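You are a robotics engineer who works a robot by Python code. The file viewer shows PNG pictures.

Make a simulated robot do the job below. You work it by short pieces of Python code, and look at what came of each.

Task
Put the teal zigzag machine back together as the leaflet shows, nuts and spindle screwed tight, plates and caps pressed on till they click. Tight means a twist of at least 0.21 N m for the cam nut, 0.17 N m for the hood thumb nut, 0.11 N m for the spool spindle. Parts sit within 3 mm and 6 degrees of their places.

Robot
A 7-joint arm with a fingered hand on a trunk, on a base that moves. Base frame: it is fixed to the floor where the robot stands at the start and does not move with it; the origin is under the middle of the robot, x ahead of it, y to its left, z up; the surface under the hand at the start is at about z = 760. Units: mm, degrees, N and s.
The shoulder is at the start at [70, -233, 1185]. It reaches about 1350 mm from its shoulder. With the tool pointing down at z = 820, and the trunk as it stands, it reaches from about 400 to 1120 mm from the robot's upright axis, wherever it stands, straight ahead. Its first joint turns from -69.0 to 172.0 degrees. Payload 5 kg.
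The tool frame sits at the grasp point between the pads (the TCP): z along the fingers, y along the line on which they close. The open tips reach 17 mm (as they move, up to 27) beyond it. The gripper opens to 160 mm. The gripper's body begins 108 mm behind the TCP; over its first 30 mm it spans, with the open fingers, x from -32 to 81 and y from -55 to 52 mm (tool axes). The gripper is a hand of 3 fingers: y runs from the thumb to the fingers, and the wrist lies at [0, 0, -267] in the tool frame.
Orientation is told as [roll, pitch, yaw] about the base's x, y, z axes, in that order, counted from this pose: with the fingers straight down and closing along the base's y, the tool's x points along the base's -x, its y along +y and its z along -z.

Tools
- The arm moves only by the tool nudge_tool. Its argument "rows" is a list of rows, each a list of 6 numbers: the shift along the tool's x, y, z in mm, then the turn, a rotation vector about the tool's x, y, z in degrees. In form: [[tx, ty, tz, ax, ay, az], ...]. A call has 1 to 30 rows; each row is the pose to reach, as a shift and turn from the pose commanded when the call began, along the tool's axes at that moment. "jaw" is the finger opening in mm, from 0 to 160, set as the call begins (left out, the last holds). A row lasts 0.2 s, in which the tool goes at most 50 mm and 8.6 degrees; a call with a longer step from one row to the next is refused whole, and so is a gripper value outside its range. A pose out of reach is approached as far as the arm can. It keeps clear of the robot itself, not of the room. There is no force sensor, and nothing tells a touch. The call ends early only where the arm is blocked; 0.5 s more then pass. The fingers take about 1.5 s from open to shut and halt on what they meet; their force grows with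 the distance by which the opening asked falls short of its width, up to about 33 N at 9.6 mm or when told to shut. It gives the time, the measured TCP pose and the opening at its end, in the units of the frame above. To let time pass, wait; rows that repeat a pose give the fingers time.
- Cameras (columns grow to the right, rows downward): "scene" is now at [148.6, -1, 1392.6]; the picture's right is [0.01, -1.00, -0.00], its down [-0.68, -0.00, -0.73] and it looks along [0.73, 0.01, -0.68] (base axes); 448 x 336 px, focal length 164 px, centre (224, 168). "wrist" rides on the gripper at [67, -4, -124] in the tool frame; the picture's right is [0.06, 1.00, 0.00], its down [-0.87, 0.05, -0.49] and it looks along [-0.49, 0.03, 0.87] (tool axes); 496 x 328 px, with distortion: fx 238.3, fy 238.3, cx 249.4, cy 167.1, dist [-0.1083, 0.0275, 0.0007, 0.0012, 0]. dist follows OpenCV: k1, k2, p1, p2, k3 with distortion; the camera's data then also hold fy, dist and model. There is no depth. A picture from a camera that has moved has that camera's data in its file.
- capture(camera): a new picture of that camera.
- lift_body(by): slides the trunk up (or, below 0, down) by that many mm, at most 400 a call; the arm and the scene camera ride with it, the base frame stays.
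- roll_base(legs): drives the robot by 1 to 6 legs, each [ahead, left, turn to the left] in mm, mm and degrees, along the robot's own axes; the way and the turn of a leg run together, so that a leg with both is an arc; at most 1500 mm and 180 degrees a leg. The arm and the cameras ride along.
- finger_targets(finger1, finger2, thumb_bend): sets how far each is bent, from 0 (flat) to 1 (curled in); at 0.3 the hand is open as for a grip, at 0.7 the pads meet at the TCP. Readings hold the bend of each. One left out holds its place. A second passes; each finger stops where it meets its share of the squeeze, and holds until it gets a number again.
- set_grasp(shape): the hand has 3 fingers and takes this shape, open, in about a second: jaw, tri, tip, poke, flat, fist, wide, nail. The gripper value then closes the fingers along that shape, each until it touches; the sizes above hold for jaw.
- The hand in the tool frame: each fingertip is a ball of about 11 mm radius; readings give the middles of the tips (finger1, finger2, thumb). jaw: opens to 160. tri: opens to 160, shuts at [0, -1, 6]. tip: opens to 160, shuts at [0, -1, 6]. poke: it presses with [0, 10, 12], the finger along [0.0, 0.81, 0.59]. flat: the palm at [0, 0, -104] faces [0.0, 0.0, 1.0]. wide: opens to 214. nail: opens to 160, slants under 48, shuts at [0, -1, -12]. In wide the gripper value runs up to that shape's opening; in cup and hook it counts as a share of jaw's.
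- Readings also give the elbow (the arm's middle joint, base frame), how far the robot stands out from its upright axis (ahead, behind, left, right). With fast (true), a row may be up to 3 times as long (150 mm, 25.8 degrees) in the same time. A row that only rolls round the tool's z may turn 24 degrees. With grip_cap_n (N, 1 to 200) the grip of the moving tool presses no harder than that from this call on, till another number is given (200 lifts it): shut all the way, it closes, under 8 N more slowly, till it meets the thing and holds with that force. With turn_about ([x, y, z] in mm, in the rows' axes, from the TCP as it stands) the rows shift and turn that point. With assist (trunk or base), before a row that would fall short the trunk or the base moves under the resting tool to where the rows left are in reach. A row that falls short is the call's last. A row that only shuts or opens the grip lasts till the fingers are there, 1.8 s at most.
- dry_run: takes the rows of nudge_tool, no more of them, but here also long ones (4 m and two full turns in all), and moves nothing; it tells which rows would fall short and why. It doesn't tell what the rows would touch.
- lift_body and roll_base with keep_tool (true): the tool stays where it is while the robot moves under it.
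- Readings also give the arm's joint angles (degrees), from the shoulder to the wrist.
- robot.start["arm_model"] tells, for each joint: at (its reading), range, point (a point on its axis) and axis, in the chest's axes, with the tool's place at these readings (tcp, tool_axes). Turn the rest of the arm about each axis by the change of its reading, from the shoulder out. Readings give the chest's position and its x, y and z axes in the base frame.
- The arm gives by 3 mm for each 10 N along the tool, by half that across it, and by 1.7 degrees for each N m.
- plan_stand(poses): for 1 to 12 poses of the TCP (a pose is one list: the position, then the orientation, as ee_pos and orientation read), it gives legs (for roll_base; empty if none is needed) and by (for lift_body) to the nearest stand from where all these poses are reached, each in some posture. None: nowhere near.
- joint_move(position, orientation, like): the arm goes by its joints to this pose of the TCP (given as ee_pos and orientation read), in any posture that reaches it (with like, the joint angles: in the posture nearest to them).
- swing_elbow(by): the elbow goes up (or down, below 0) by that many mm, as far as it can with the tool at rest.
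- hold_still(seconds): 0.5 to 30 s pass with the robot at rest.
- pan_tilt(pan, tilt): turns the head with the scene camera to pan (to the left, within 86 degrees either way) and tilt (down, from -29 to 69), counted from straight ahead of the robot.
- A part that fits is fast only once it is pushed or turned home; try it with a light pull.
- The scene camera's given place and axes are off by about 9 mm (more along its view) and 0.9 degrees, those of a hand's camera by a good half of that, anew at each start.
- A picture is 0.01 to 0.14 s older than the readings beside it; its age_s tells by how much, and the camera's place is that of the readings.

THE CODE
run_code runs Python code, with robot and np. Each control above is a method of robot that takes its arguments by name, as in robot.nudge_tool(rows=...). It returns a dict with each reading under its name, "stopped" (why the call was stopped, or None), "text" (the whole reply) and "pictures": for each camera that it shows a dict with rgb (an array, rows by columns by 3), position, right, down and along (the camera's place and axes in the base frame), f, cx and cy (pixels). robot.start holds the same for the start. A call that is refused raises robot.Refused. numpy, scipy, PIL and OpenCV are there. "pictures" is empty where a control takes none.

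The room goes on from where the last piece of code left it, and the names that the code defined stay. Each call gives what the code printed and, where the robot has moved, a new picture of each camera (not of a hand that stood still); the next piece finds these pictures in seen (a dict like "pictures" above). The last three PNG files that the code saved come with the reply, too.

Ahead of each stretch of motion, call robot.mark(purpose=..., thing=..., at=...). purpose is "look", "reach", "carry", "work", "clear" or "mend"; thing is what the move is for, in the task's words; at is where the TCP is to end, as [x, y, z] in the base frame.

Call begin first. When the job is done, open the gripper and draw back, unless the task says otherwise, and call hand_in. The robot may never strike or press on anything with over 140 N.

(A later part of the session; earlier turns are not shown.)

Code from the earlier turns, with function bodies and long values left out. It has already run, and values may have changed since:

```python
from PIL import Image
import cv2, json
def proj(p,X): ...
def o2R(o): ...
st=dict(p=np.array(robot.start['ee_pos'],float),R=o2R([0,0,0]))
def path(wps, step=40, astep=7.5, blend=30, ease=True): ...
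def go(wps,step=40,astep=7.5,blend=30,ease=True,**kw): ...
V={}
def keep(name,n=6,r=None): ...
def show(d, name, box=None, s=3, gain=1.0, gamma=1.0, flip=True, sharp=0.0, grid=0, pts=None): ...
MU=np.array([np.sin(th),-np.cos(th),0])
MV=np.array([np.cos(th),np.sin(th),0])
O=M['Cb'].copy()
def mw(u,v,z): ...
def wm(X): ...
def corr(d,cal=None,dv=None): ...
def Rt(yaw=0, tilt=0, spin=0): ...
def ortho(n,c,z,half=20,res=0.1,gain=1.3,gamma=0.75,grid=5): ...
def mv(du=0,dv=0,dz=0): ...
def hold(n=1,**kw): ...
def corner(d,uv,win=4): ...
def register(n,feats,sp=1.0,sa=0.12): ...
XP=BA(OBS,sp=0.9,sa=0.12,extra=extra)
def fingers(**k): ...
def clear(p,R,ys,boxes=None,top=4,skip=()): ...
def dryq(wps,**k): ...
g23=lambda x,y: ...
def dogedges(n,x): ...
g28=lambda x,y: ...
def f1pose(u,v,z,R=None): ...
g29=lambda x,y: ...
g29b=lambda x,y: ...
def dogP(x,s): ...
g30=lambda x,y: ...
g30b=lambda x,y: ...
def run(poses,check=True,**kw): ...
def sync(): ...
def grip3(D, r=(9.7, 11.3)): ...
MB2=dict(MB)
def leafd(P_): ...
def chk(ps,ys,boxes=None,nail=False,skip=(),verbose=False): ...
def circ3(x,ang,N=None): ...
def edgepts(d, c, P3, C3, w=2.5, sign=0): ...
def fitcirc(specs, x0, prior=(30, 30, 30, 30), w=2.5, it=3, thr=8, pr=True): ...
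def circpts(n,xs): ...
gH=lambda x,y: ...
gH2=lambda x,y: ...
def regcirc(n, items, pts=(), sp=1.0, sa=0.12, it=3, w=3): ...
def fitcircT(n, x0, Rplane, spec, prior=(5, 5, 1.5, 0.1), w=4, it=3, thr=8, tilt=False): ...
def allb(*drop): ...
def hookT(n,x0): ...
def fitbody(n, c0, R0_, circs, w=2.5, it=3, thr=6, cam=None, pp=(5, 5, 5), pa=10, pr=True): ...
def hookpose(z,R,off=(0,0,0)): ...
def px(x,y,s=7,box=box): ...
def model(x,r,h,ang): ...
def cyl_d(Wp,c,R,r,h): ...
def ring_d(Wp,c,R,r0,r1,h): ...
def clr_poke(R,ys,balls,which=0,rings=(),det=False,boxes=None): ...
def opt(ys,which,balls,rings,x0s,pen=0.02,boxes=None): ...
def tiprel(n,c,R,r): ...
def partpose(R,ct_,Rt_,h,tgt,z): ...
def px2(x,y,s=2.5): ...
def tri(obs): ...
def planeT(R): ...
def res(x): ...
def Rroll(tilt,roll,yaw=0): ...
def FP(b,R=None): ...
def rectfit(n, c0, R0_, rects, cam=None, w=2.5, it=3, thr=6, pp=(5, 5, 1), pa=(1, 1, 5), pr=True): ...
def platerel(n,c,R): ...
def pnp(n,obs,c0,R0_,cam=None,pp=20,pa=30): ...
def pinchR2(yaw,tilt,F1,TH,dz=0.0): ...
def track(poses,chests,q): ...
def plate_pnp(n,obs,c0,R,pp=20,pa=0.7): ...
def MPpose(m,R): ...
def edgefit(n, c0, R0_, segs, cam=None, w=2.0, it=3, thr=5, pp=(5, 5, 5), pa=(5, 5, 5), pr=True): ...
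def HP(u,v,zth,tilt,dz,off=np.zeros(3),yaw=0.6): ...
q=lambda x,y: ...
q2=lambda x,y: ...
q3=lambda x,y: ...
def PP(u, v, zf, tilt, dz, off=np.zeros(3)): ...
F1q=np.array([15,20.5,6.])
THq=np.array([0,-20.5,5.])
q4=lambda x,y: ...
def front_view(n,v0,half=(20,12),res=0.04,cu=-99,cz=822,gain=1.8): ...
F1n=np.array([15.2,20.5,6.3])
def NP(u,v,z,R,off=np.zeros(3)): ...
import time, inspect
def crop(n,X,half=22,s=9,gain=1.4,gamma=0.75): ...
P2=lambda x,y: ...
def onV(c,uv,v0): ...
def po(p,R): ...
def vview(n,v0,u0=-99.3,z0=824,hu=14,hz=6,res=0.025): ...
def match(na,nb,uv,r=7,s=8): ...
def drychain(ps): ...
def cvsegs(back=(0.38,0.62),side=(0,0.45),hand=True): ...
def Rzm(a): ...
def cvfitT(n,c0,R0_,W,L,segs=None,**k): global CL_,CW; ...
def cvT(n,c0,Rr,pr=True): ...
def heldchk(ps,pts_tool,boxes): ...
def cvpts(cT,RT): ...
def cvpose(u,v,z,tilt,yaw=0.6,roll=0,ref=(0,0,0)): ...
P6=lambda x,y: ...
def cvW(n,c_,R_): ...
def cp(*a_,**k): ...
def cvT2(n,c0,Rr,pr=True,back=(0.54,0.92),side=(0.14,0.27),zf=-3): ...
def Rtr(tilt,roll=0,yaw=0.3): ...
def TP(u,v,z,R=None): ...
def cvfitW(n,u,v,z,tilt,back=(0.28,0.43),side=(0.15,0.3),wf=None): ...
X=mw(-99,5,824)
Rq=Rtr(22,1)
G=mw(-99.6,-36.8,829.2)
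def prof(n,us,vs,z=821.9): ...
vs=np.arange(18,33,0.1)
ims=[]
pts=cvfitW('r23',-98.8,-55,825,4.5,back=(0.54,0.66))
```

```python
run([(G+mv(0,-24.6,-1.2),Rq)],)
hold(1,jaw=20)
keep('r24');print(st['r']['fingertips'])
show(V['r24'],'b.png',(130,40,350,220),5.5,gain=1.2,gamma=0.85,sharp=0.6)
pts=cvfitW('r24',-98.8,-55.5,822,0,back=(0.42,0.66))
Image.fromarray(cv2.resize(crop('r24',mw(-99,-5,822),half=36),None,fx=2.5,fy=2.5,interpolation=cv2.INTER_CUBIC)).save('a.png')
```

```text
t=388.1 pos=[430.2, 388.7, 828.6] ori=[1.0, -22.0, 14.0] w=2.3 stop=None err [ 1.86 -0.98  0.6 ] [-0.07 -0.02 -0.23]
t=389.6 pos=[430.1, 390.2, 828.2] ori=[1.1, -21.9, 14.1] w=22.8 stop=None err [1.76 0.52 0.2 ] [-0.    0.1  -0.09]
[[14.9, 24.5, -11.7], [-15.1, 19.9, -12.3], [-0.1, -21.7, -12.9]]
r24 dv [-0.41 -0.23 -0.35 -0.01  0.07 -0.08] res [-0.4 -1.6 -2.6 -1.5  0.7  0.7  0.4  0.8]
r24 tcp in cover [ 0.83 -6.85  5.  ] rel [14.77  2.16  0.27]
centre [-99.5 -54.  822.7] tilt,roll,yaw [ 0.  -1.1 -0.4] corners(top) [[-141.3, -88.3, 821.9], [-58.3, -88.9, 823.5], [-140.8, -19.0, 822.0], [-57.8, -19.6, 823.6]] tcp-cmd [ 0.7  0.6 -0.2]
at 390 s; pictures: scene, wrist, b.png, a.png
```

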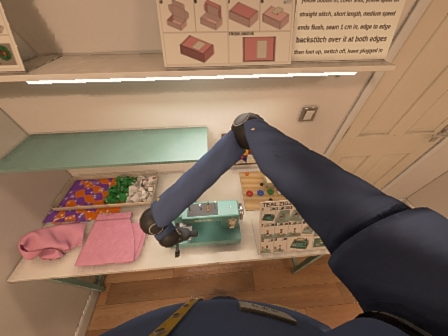

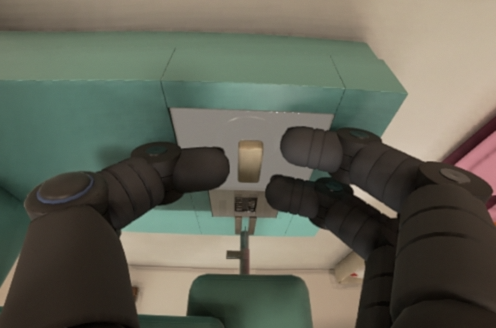

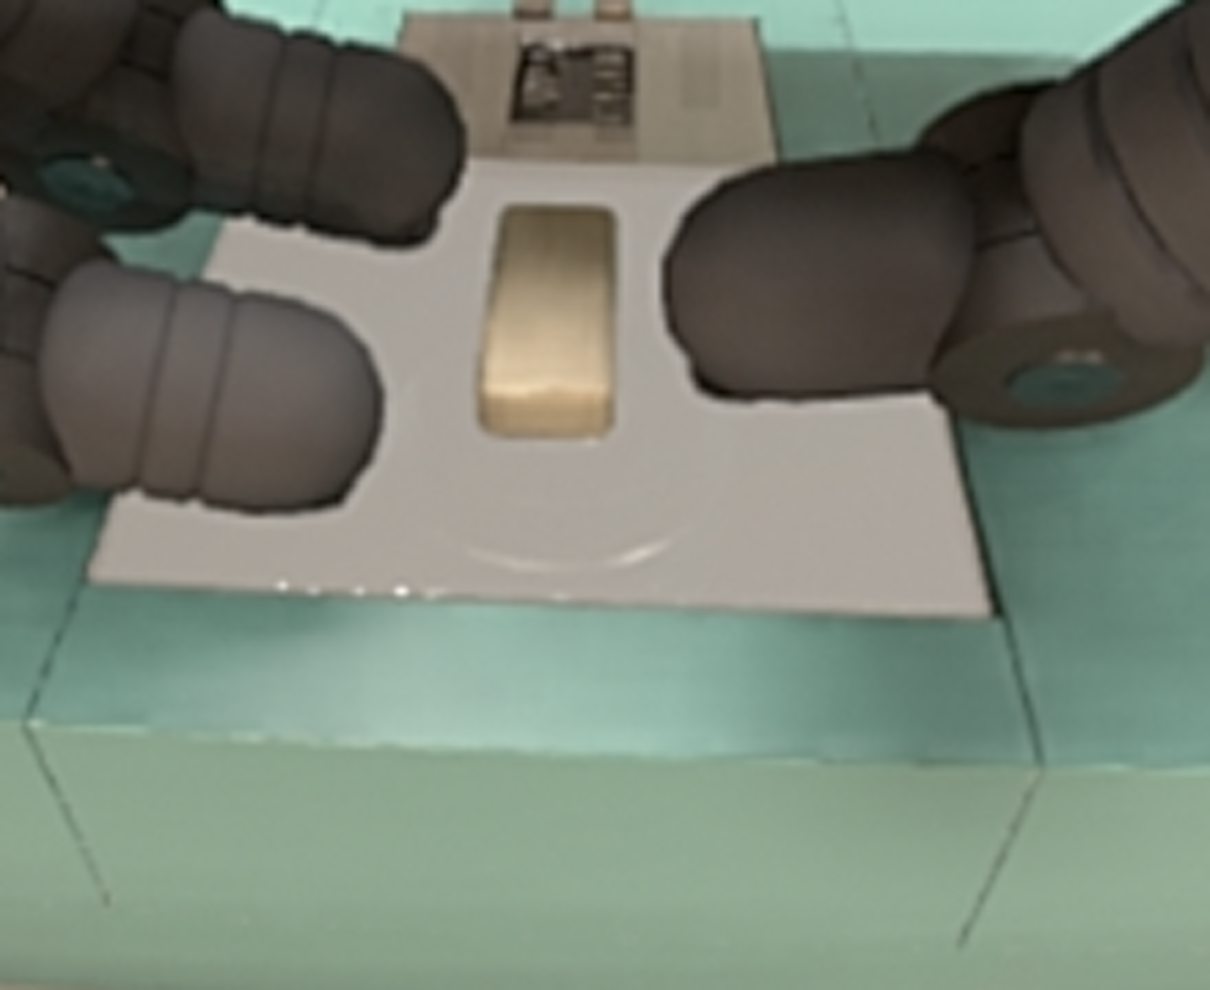

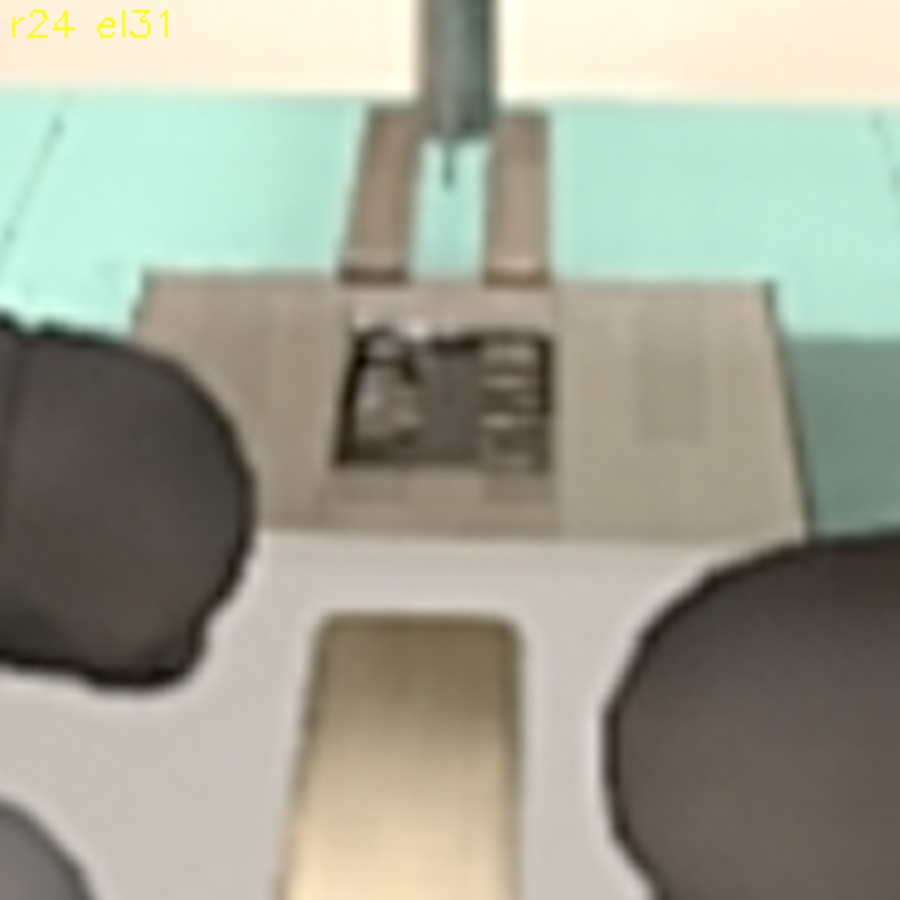

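```python
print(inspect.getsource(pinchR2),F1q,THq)
for t in (38,42,46,50):
    p,R=PP(-120.5,-13,834,t,1.5)
    print(t,clear(p,R,(20.5,74,21.5),MB2,top=4,skip=('ledNL','ledNR','bedNL','bedNR','dogin')),dryq([(mw(-99,-70,850),Rt(0,t-5)),(p,R)]))
for yaw in (-20,-35):
  for t in (30,35,40,45):
    R=Rt(yaw,t,0);p=mw(-118,-12,836)-R@F1n
    print(yaw,t,clear(p,R,(20.5,74,60),MB2,top=3,skip=('ledNL','ledNR','bedNL','bedNR','dogin')),dryq([(mw(-120,-70,850),Rt(yaw,t-5)),(p,R)]))
```

```text
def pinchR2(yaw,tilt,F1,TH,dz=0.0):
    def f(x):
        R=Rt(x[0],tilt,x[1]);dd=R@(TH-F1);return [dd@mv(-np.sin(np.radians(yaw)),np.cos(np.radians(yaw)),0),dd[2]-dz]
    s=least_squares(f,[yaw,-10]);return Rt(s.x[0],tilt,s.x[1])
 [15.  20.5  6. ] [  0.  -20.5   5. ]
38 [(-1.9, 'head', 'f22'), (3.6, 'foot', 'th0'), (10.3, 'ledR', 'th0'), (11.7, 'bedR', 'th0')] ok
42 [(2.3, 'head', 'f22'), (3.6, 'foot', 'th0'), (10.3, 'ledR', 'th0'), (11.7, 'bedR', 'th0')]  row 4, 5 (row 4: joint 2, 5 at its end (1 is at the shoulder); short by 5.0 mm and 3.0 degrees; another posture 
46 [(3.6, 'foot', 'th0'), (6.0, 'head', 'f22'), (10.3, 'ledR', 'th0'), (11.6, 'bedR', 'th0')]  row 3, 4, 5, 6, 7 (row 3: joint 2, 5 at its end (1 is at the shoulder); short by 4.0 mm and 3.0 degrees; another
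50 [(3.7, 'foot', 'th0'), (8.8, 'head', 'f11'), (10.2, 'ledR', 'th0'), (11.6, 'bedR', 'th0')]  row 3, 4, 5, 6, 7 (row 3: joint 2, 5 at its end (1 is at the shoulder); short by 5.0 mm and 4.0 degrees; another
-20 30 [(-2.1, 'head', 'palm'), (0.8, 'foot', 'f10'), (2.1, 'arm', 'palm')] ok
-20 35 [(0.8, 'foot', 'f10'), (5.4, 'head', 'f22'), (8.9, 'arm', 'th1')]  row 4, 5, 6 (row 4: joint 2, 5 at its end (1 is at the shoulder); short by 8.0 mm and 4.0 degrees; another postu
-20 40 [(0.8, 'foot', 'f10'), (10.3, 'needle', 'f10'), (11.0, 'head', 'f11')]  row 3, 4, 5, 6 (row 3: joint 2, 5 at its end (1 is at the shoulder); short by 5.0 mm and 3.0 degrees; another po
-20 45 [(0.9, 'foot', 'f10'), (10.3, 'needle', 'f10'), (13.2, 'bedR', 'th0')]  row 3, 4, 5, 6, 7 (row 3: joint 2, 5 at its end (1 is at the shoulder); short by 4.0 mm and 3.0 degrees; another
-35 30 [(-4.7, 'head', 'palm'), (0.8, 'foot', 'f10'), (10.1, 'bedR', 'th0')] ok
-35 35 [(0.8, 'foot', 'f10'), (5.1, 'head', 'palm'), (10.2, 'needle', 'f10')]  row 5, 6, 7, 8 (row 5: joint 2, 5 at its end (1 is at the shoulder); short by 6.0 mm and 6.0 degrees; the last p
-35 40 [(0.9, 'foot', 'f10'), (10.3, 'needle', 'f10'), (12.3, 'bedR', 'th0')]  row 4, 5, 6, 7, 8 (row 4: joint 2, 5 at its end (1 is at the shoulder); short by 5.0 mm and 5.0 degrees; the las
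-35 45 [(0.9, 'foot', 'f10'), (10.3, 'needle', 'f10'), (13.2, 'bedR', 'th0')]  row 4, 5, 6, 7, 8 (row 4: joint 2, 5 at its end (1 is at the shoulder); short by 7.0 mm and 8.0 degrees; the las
at 390 s; pictures: scene, wrist
```

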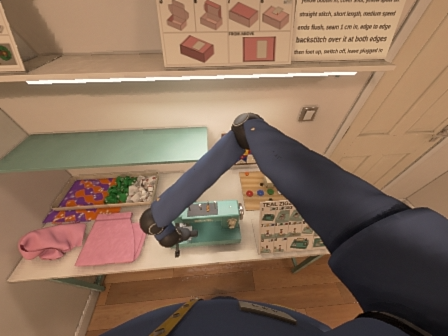

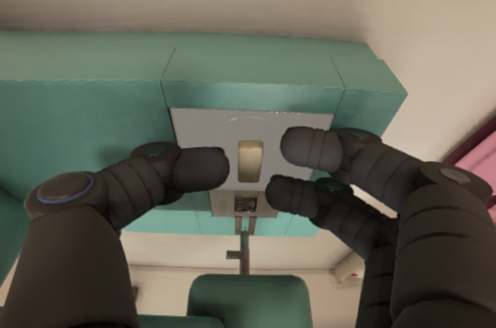

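```python
Rc=Rtr(15,4);C0=mw(-99.5,-54,825.2)
robot.mark(purpose='work',thing='cover plate',at=list(C0))
p1=st['p'].copy()
ps=[(p1+mv(0,2,2),Rtr(19.5,2)),(C0+mv(0,-1.5,3.5),Rtr(16.5,3.3)),(C0+mv(0,0,1.5),Rc),(C0+mv(0,0,-1),Rc)]
chk(ps,(24,20,22),MB2,nail=True)
run(ps)
keep('r25')
ax=Rc[:,2]*0.6+np.array([0,0,-0.4]);ax/=-ax[2]
run([(C0+ax*z,Rc) for z in (4,7,9.5,9.5)])
keep('r26');print(st['r']['fingertips'])
show(V['r25'],'a.png',(130,40,350,220),5.5,gain=1.2,gamma=0.85,sharp=0.6)
show(V['r26'],'b.png',(130,40,350,220),5.5,gain=1.2,gamma=0.85,sharp=0.6)
```

```text
4 rows [(4.6, 'bedR', 'th0', 3), (5.9, 'ledR', 'th0', 3), (7.3, 'bedL', 'f10', 3), (7.8, 'ledL', 'f10', 3), (9.5, 'ledF', 'f10', 0), (10.0, 'arm', 'palm', 3), (10.1, 'bedF', 'f10', 0)]
t=390.7 pos=[437.3, 391.8, 824.9] ori=[4.0, -15.1, 13.6] w=21.5 stop=None err [1.76 0.39 0.7 ] [-0.1  -0.17  0.03]
t=392.0 pos=[437.2, 394.8, 820.7] ori=[4.5, -14.5, 13.3] w=21.0 stop=None err [0.3  2.63 5.  ] [ 0.23  0.53 -0.14]
[[15.9, 21.3, -15.1], [-14.6, 16.2, -13.4], [-0.2, -17.3, -16.2]]
at 392 s; pictures: scene, wrist, a.png, b.png
```

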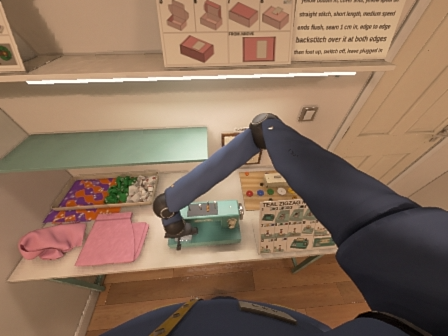

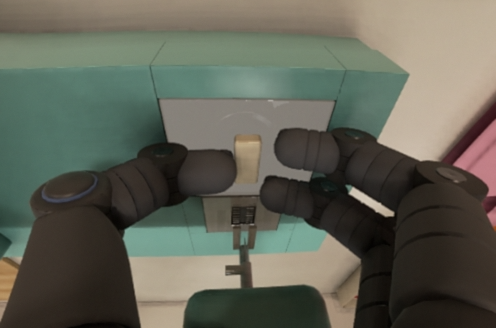

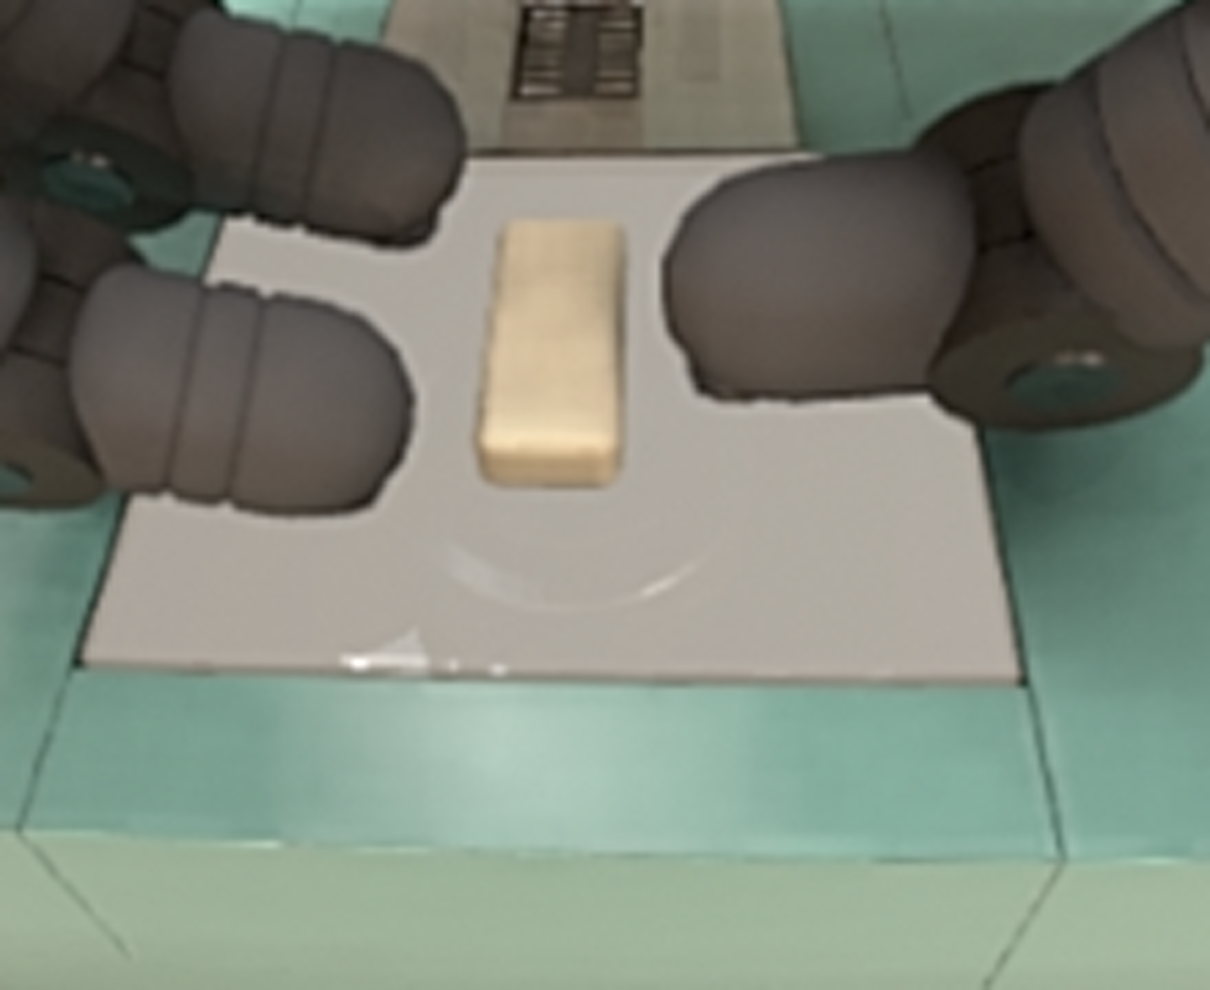

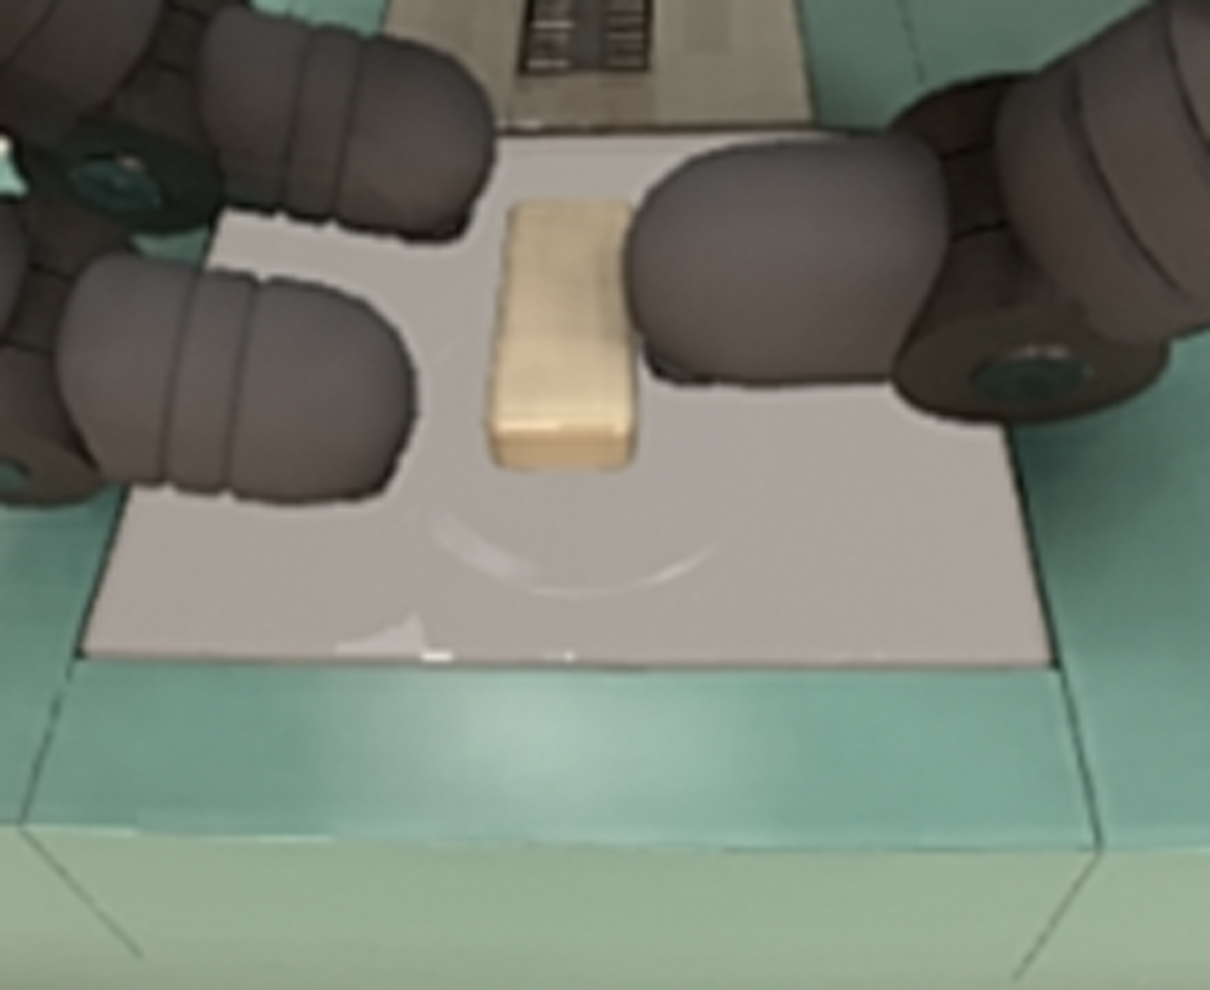

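```python
run([(C0+ax*z,Rc) for z in (9.5,12,14,14)],jaw=0,grip_cap_n=14)
print(st['r']['fingertips'])
keep('r27')
run([(C0+ax*z,Rc) for z in (9,4.5,1,-1.2)],grip_cap_n=8)
keep('r28');print(st['r']['fingertips'])
show(V['r27'],'a.png',(130,40,350,220),5.5,gain=1.2,gamma=0.85,sharp=0.6)
show(V['r28'],'b.png',(130,40,350,220),5.5,gain=1.2,gamma=0.85,sharp=0.6)
```

```text
t=392.9 pos=[437.3, 394.6, 820.3] ori=[4.5, -14.4, 13.3] w=20.7 stop=None err [-0.24  2.07  9.1 ] [ 0.21  0.63 -0.14]
[[14.9, 21.6, -15.3], [-14.6, 16.2, -13.4], [-0.2, -17.3, -16.2]]
t=394.9 pos=[435.8, 393.0, 825.7] ori=[4.1, -15.0, 13.5] w=6.3 stop=None err [ 0.43  1.69 -0.7 ] [-0.03 -0.05 -0.04]
[[14.7, 15.3, -12.0], [-14.8, 9.1, -13.5], [-0.3, -15.1, -15.1]]
at 395 s; pictures: scene, wrist, a.png, b.png
```

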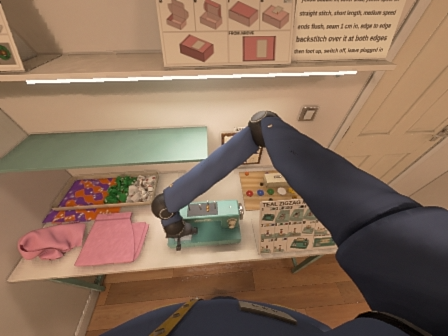

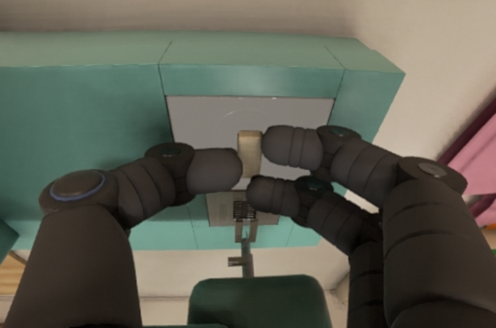

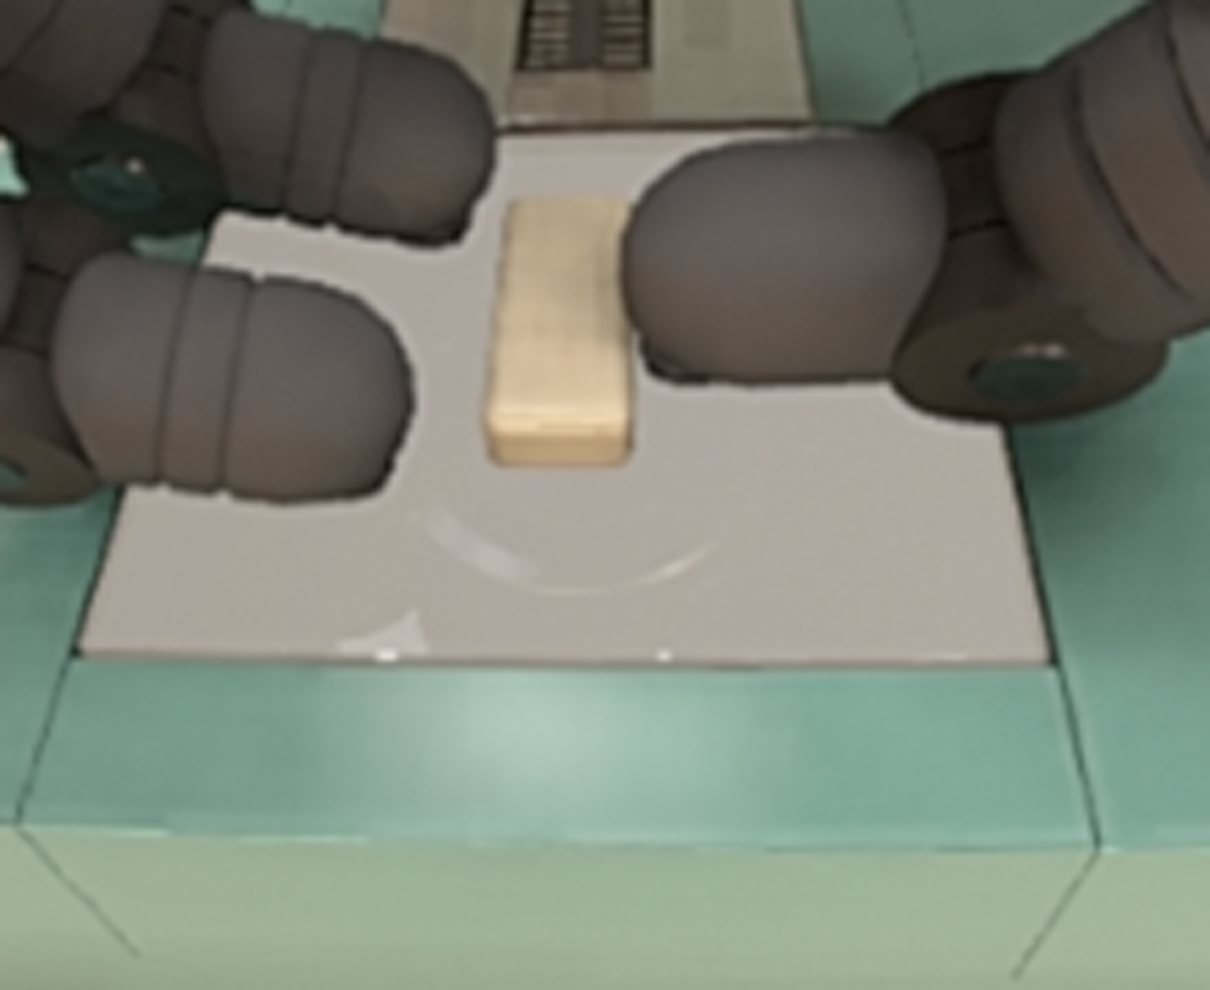

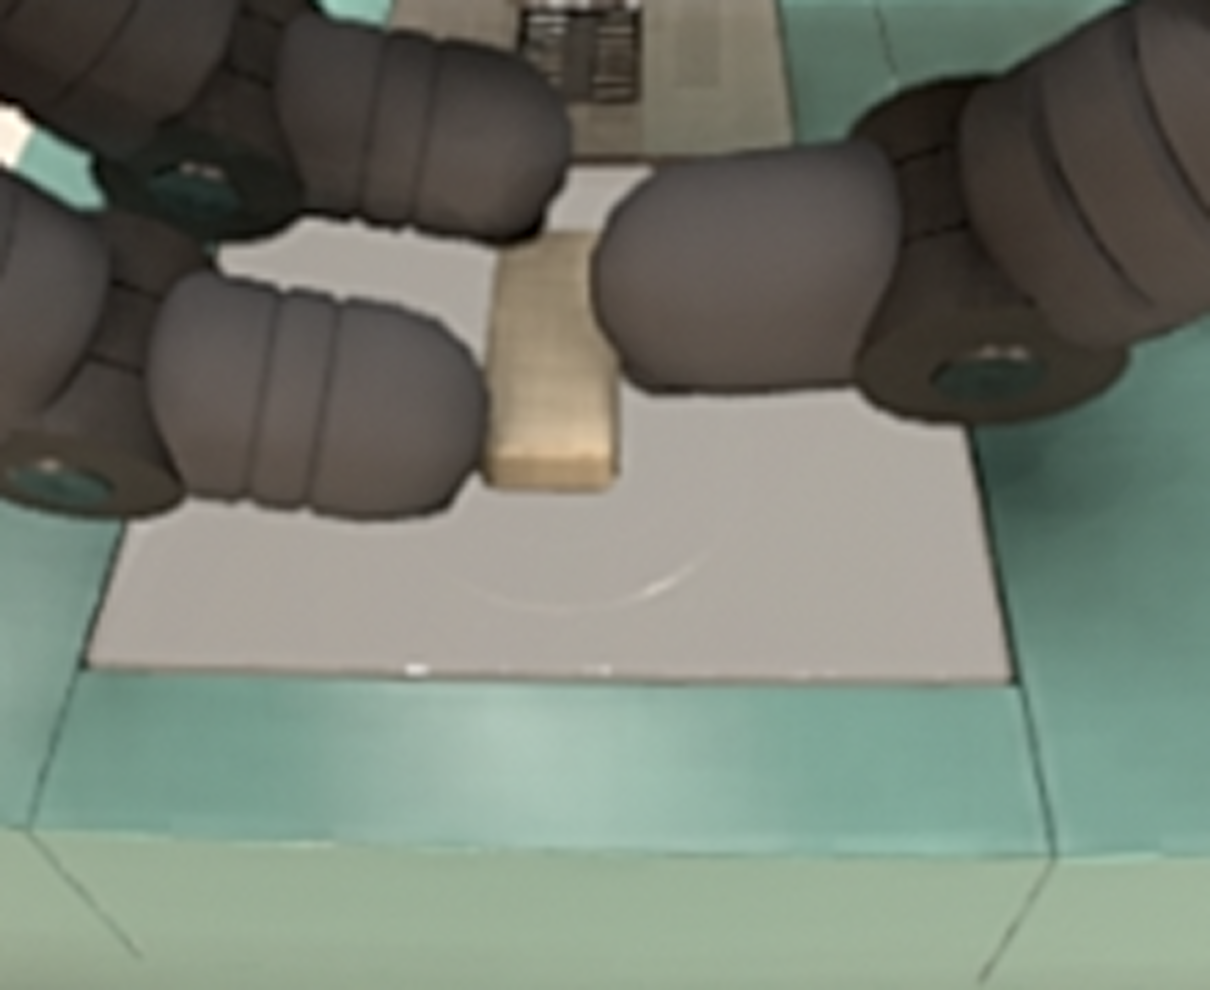

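```python
run([(C0+ax*z,Rc) for z in (-2.7,-4.2)])
keep('r29');print(st['r']['fingertips'])
show(V['r29'],'b.png',(130,40,350,220),5.5,gain=1.2,gamma=0.85,sharp=0.6)
```

```text
t=395.8 pos=[435.8, 390.6, 828.4] ori=[4.1, -15.0, 13.5] w=2.5 stop=None err [ 0.86 -0.47 -1.  ] [-0.03 -0.05 -0.04]
[[15.4, 14.2, -11.6], [-15.3, 5.6, -14.2], [0.0, -15.5, -11.3]]
at 396 s; pictures: scene, wrist, b.png
```

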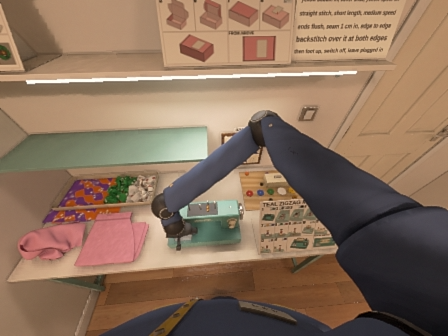

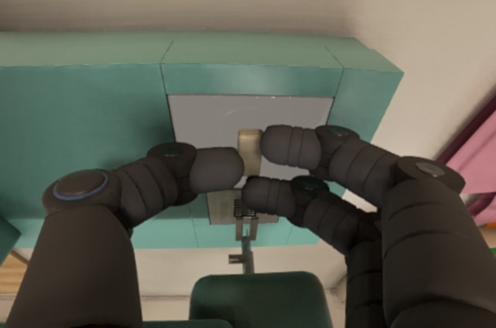

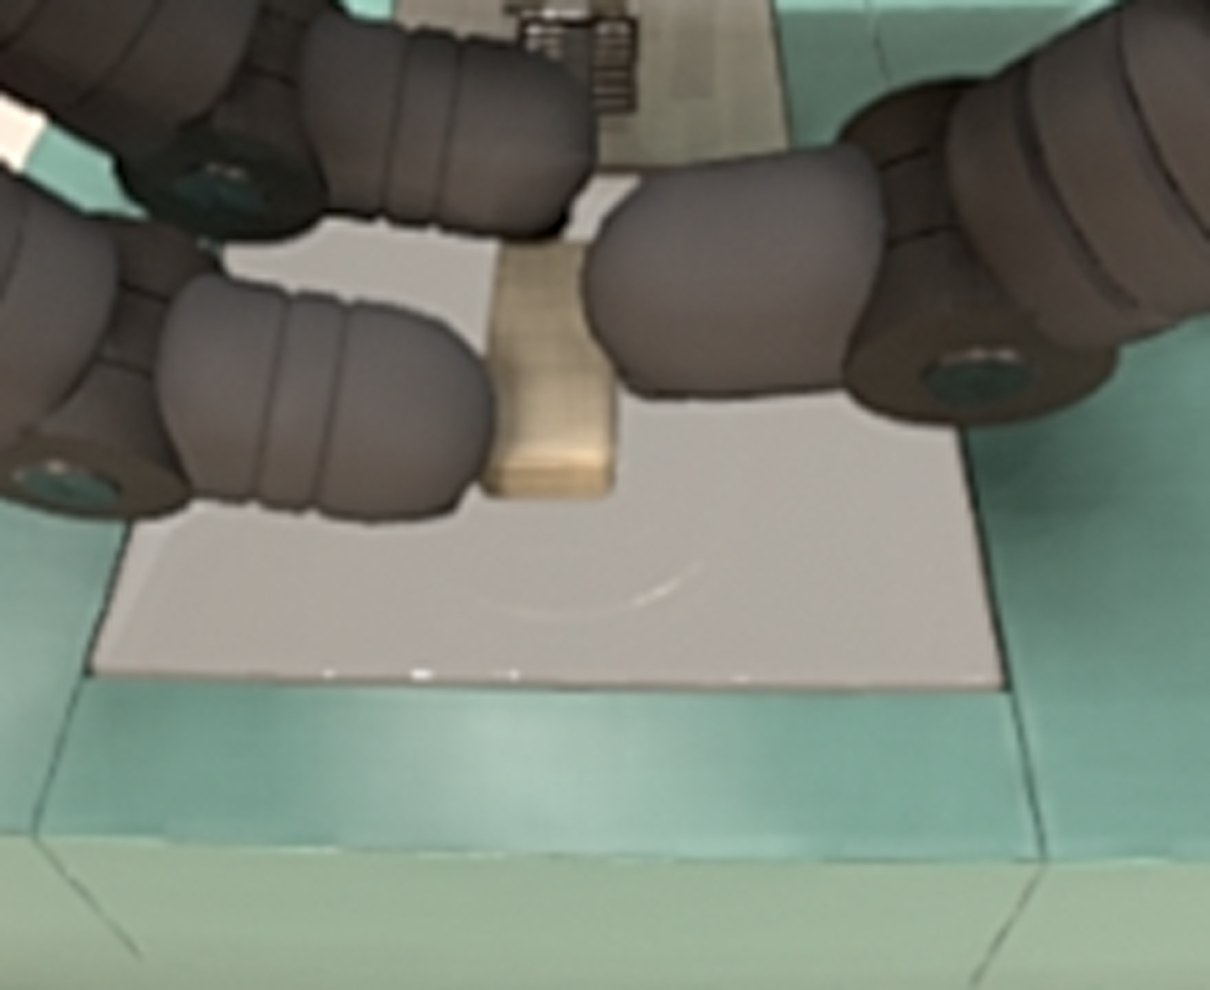

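```python
run([(C0+ax*z,Rc) for z in (-6.4,)])
keep('r30');print(st['r']['fingertips'])
show(V['r30'],'b.png',(130,40,350,220),5.5,gain=1.2,gamma=0.85,sharp=0.6)
```

```text
t=396.3 pos=[436.1, 390.9, 830.6] ori=[4.1, -15.0, 13.5] w=1.6 stop=None err [ 1.48  0.   -1.  ] [-0.03 -0.05 -0.04]
[[15.4, 13.5, -10.7], [-15.3, 5.6, -14.2], [-0.2, -15.0, -13.1]]
at 396 s; pictures: scene, wrist, b.png
```

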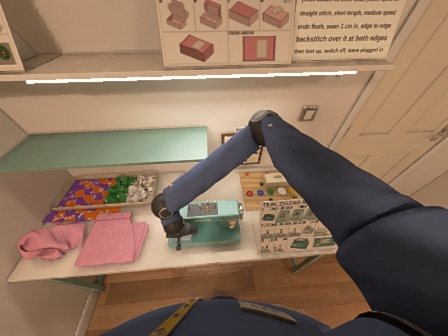

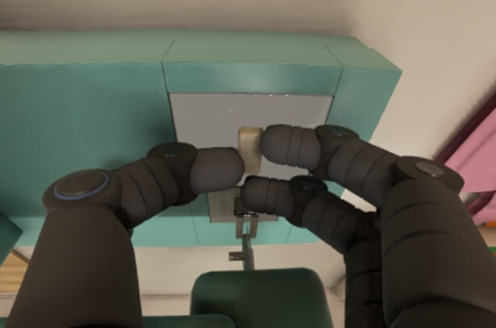

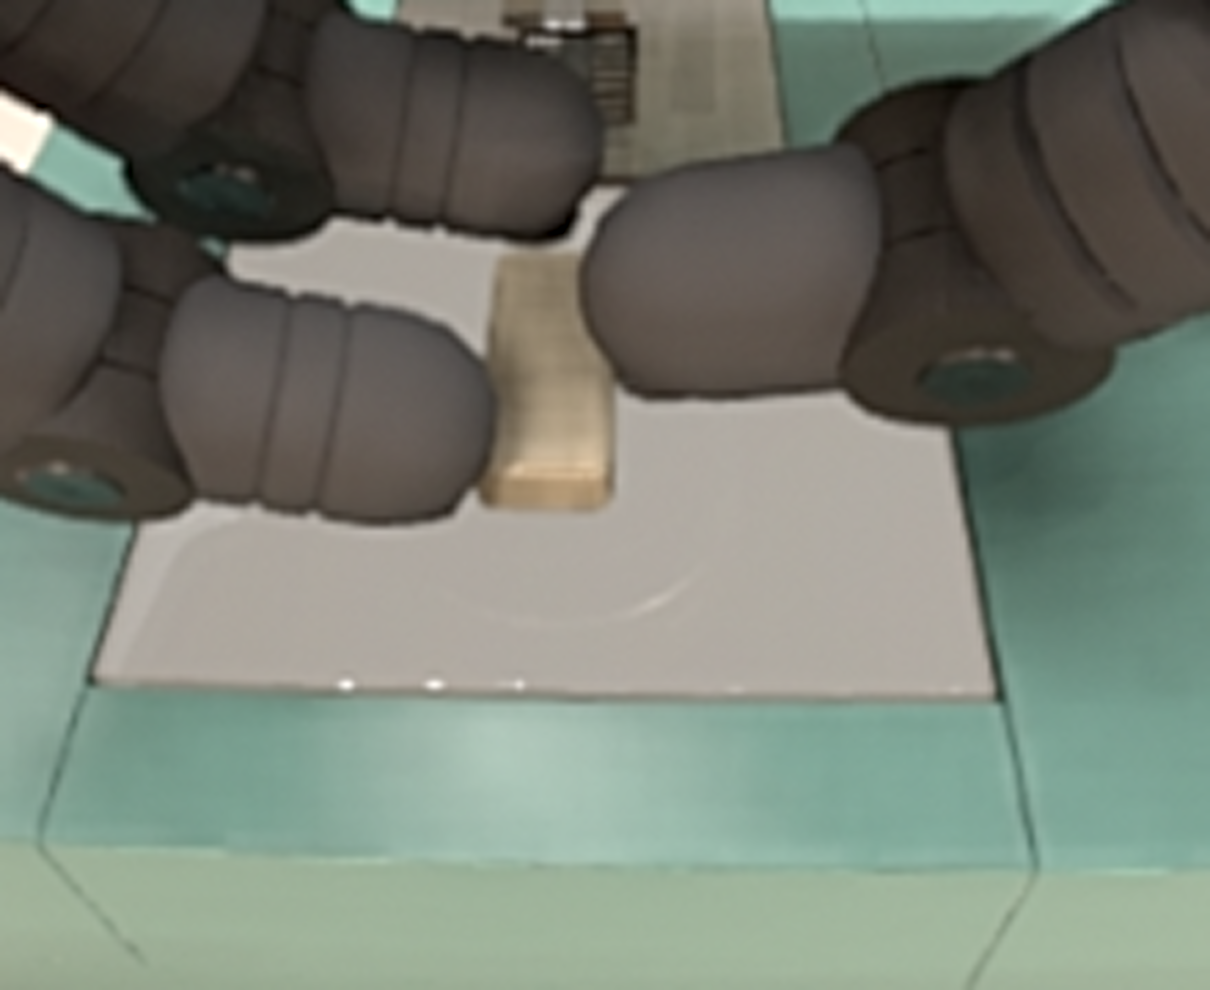

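```python
ims=[]
for n in ('r9','r24','r25','r26','r28','r30'):
    if n not in ('r9','r24'):
        V[n]['dv']=np.zeros(6);register(n,[(XP[k],corner(V[n],corner(V[n],proj(corr(V[n]),XP[k])[0],5),3)) for k in ('seamL','seamR','nBR','nBL')],sp=2,sa=0.2)
    im=ortho(n,(-99,3),821.9,half=(35,30),res=0.145,grid=50,gain=1.25);cv2.putText(im,n,(3,30),0,0.6,(255,0,0),2);ims.append(im)
Image.fromarray(np.vstack([np.hstack(ims[:3]),np.hstack(ims[3:])])).save('a.png')
```

```text
r25 dv [ 1.41  0.17  1.23  0.02  0.76 -0.36] res [ 0.2  0.3 -0.2 -0.1  0.2 -0.2 -0.5 -0.1]
r26 dv [ 2.48 -1.04  1.83 -0.04  0.63 -0.15] res [ 0.4 -0.  -0.1  0.2  0.  -0.4 -0.5 -0. ]
r28 dv [ 2.19  0.77  2.18  0.03  0.85 -0.34] res [ 0.3  0.3 -0.2 -0.   0.3 -0.2 -0.6 -0.1]
r30 dv [ 1.64  1.27  4.35  0.11  1.54 -0.55] res [ 0.3  0.8 -0.3 -0.1  0.4 -0.8 -0.3  0.1]
at 396 s; pictures: a.png
```

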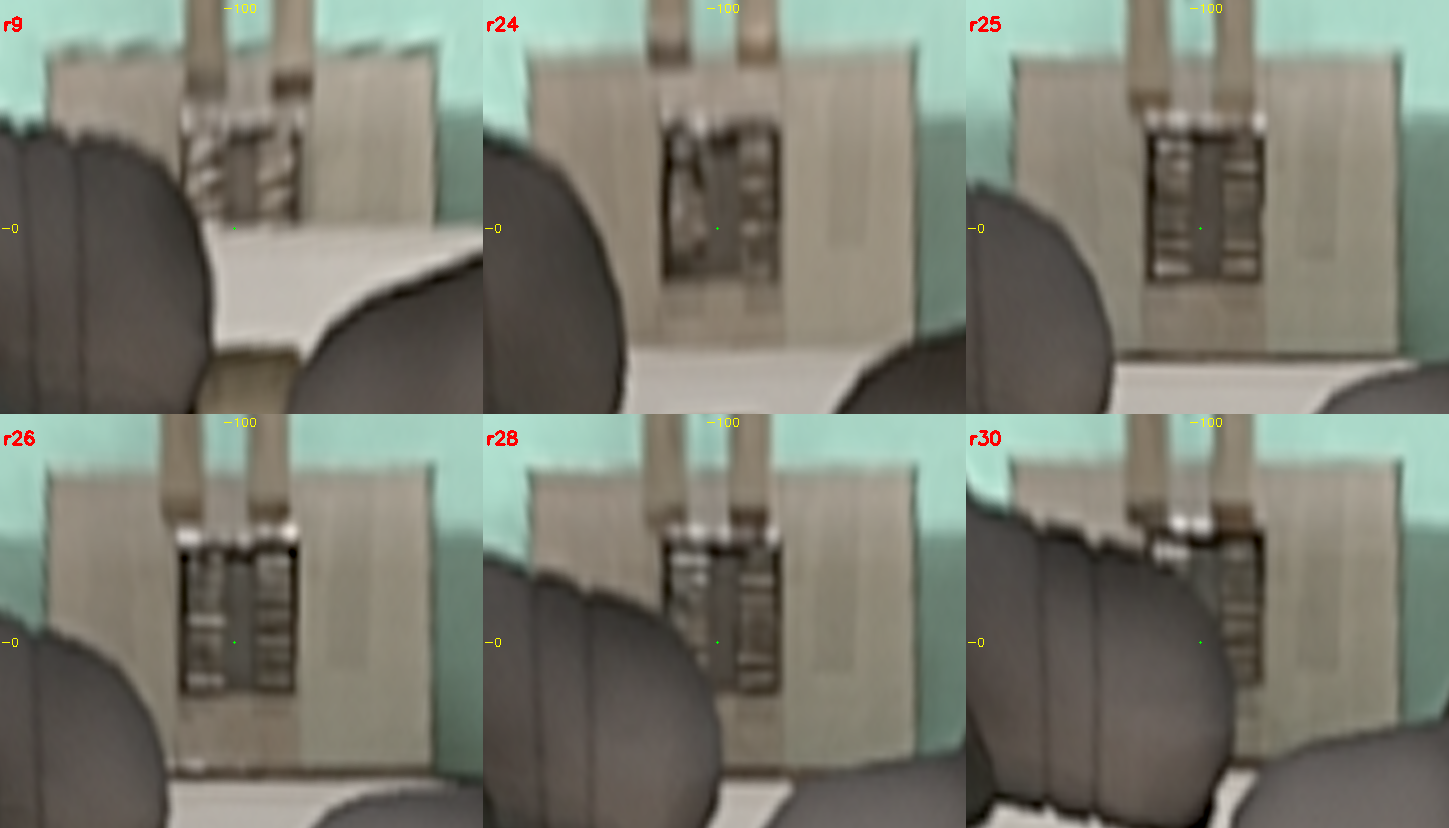

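```python
robot.mark(purpose='clear',thing='cover plate',at=list(mw(-99,-55,852)))
pa_=PP(-120,-58,853,36,1.6)
ps=path([(st['p']+mv(0,-2,8),Rtr(19,3)),pa_],step=12,astep=5,blend=6)
chk(ps,(20,20,21),MB2,nail=True);chk(ps[-1:],(20.5,74,21.5),MB2)
hold(1,jaw=19)
run(ps,grip_cap_n=200)
fingers(finger1=0.652,finger2=0.38,thumb_bend=0.655)
wps=[PP(-120,-30,846,40,1.6),PP(-120.5,-17,841,40.5,1.6)]
ps=path(wps,step=12,astep=5,blend=6);chk(ps+[PP(-120.5,-15,835,40.5,1.6)],(20.5,74,21.5),MB2,skip=('ledNL','ledNR','bedNL','bedNR','dogin'));print(dryq(wps+[PP(-120.5,-13,826,40.5,1.6)]))
```

```text
7 rows [(2.7, 'head', 'f21', 6), (17.2, 'bedR', 'th0', 0), (17.3, 'arm', 'palm', 0), (17.8, 'ledF', 'f10', 0), (18.1, 'bedF', 'f10', 0), (18.3, 'ledR', 'th0', 0), (19.0, 'bedL', 'f10', 0)]
1 rows [(16.7, 'head', 'f20', 0), (25.8, 'ledR', 'th0', 0), (25.9, 'bedR', 'th0', 0), (27.0, 'ledL', 'f10', 0), (27.5, 'bedL', 'f10', 0), (32.3, 'arm', 'th1', 0), (32.7, 'ledF', 'th0', 0)]
t=397.6 pos=[435.9, 391.3, 831.4] ori=[4.1, -15.0, 13.5] w=18.7 stop=None err [ 1.28  0.4  -0.2 ] [-0.03 -0.05 -0.04]
t=399.2 pos=[436.3, 387.6, 861.7] ori=[12.8, -33.4, -8.4] w=18.9 stop=None err [ 1.3   0.15 -0.73] [0.02 0.52 0.19]
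t=400.5 pos=[434.7, 385.6, 861.5] ori=[12.8, -33.6, -8.1] w=16.5 stop=None [0.69, 0.58, 0.67] [[15.4, 14.6, 2.3], [-15.0, 40.2, -9.5], [0.2, -12.3, -3.4]]
6 rows [(2.3, 'head', 'f11', 4), (4.3, 'foot', 'th0', 5), (10.7, 'ledR', 'th0', 5), (12.2, 'ledL', 'f10', 5), (12.3, 'bedR', 'th0', 5), (13.0, 'clamp', 'th0', 4), (13.6, 'needle', 'th0', 5)]
ok
at 400 s; pictures: scene, wrist
```

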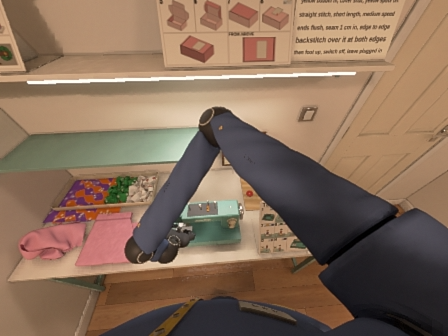

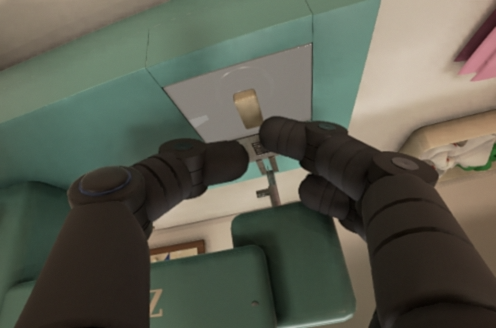

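```python
robot.mark(purpose='work',thing='needle plate',at=list(PP(-120.5,-15,835,40.5,1.6)[0]))
ps=path([PP(-121,-44,847,39.5,1.6)],step=8,astep=2);chk(ps,(15,40,13),MB2)
run(ps);print(st['r']['fingertips'],st['r']['bend'])
```

```text
3 rows [(-8.4, 'head', 'f20', 0), (21.6, 'clamp', 'f20', 2), (22.4, 'needle', 'f20', 2), (23.2, 'ledL', 'f10', 2), (24.8, 'foot', 'th0', 2), (24.9, 'bedL', 'f10', 2), (26.7, 'ledR', 'th0', 2)]
NOT RUN: would fall short: row 2, 3 (row 2: joint 2, 5 at its end (1 is at the shoulder); short by 5.0 mm and 3.0 degrees; another posture of the arm reaches the last pose; with assist the robot looks for a place from which the rows are in reach)
Traceback (most recent call last):
  File "code383", line 3, in <module>
    run(ps);print(st['r']['fingertips'],st['r']['bend'])
    ~~~^^^^
  File "code184", line 7, in run
    if 'every row' not in t: print('NOT RUN:',t);raise RuntimeError('dry run failed')
                                                 ^^^^^^^^^^^^^^^^^^^^^^^^^^^^^^^^^^^^
RuntimeError: dry run failed
at 400 s; pictures: scene, wrist
```

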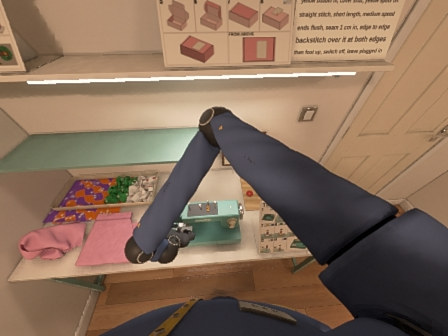

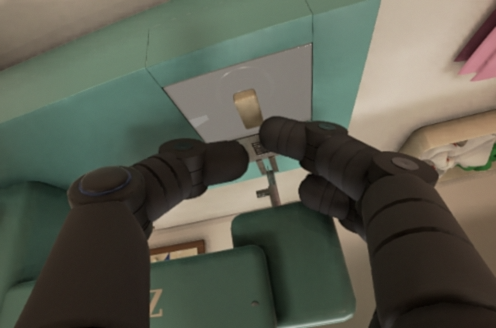

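```python
r=st['r'];p=np.array(r['ee_pos']);R=o2R(r['orientation'])
print([wm(p+R@np.array(t)).round(1).tolist() for t in r['fingertips']],r['joint angles'])
print([ (j['range']) for j in robot.start['arm_model']['joints']] if 'joints' in robot.start['arm_model'] else robot.start['arm_model'].keys())
for v,z,t in ((-68,846,34),(-50,845,36),(-35,842,38),(-16,836,39),(-16,836,40),(-16,836,41)):
    w=[PP(-122,-68,846,34,1.6),PP(-121,v,z,t,1.6)]
    print(v,z,t,clear(*w[-1],(20.5,74,21.5),MB2,top=2,skip=('ledNL','ledNR','bedNL','bedNR','dogin')),dryq(w))
```

```text
[[-112.8, -63.0, 853.8], [-127.4, -39.9, 884.9], [-82.5, -61.6, 861.9]] [83.5, -24.0, -131.8, 111.5, -84.8, -44.7, 162.3]
dict_keys(['at', 'range', 'point', 'axis', 'slides', 'tcp', 'tool_axes'])
-68 846 34 [(19.0, 'head', 'f20'), (19.8, 'ledR', 'th0')] ok
-50 845 36 [(18.6, 'head', 'f21'), (18.9, 'ledR', 'th0')] ok
-35 842 38 [(10.7, 'head', 'f11'), (16.3, 'ledR', 'th0')] ok
-16 836 39 [(2.2, 'head', 'f22'), (4.3, 'foot', 'th0')] ok
-16 836 40 [(2.9, 'head', 'f22'), (4.3, 'foot', 'th0')] ok
-16 836 41 [(3.7, 'head', 'f22'), (4.3, 'foot', 'th0')] ok
at 400 s; pictures: scene, wrist
```

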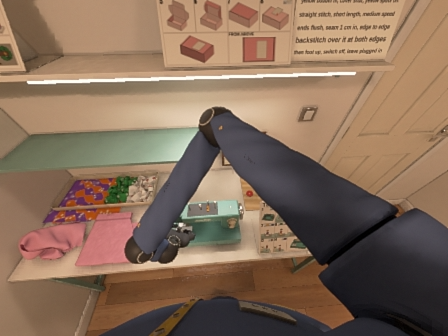

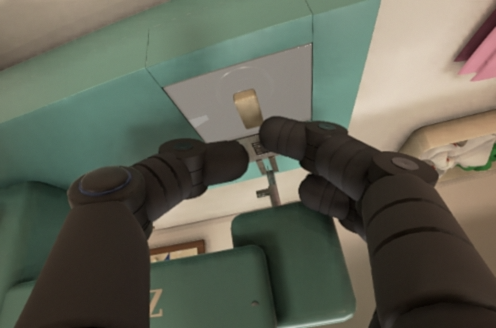

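```python
robot.mark(purpose='mend',thing='needle plate',at=list(PP(-124,-68,846,34,1.6)[0]))
go([PP(-124,-68,846,34,1.6)],step=8,astep=2);print(st['r']['fingertips'],st['r']['bend'])
if st['r']['bend'][1]>0.42 or abs(st['r']['fingertips'][0][1]-20.5)>2.5: fingers(finger1=0.652,finger2=0.38,thumb_bend=0.655)
```

```text
t=402.3 pos=[425.2, 389.5, 855.6] ori=[12.1, -32.2, -8.2] w=29.7 stop=None err [0.59 0.58 0.26] [ 0.11 -0.15  0.08]
[[14.8, 20.5, 6.3], [-15.0, 66.7, 4.9], [-0.4, -22.2, 5.0]] [0.65, 0.42, 0.65]
at 402 s; pictures: scene, wrist
```

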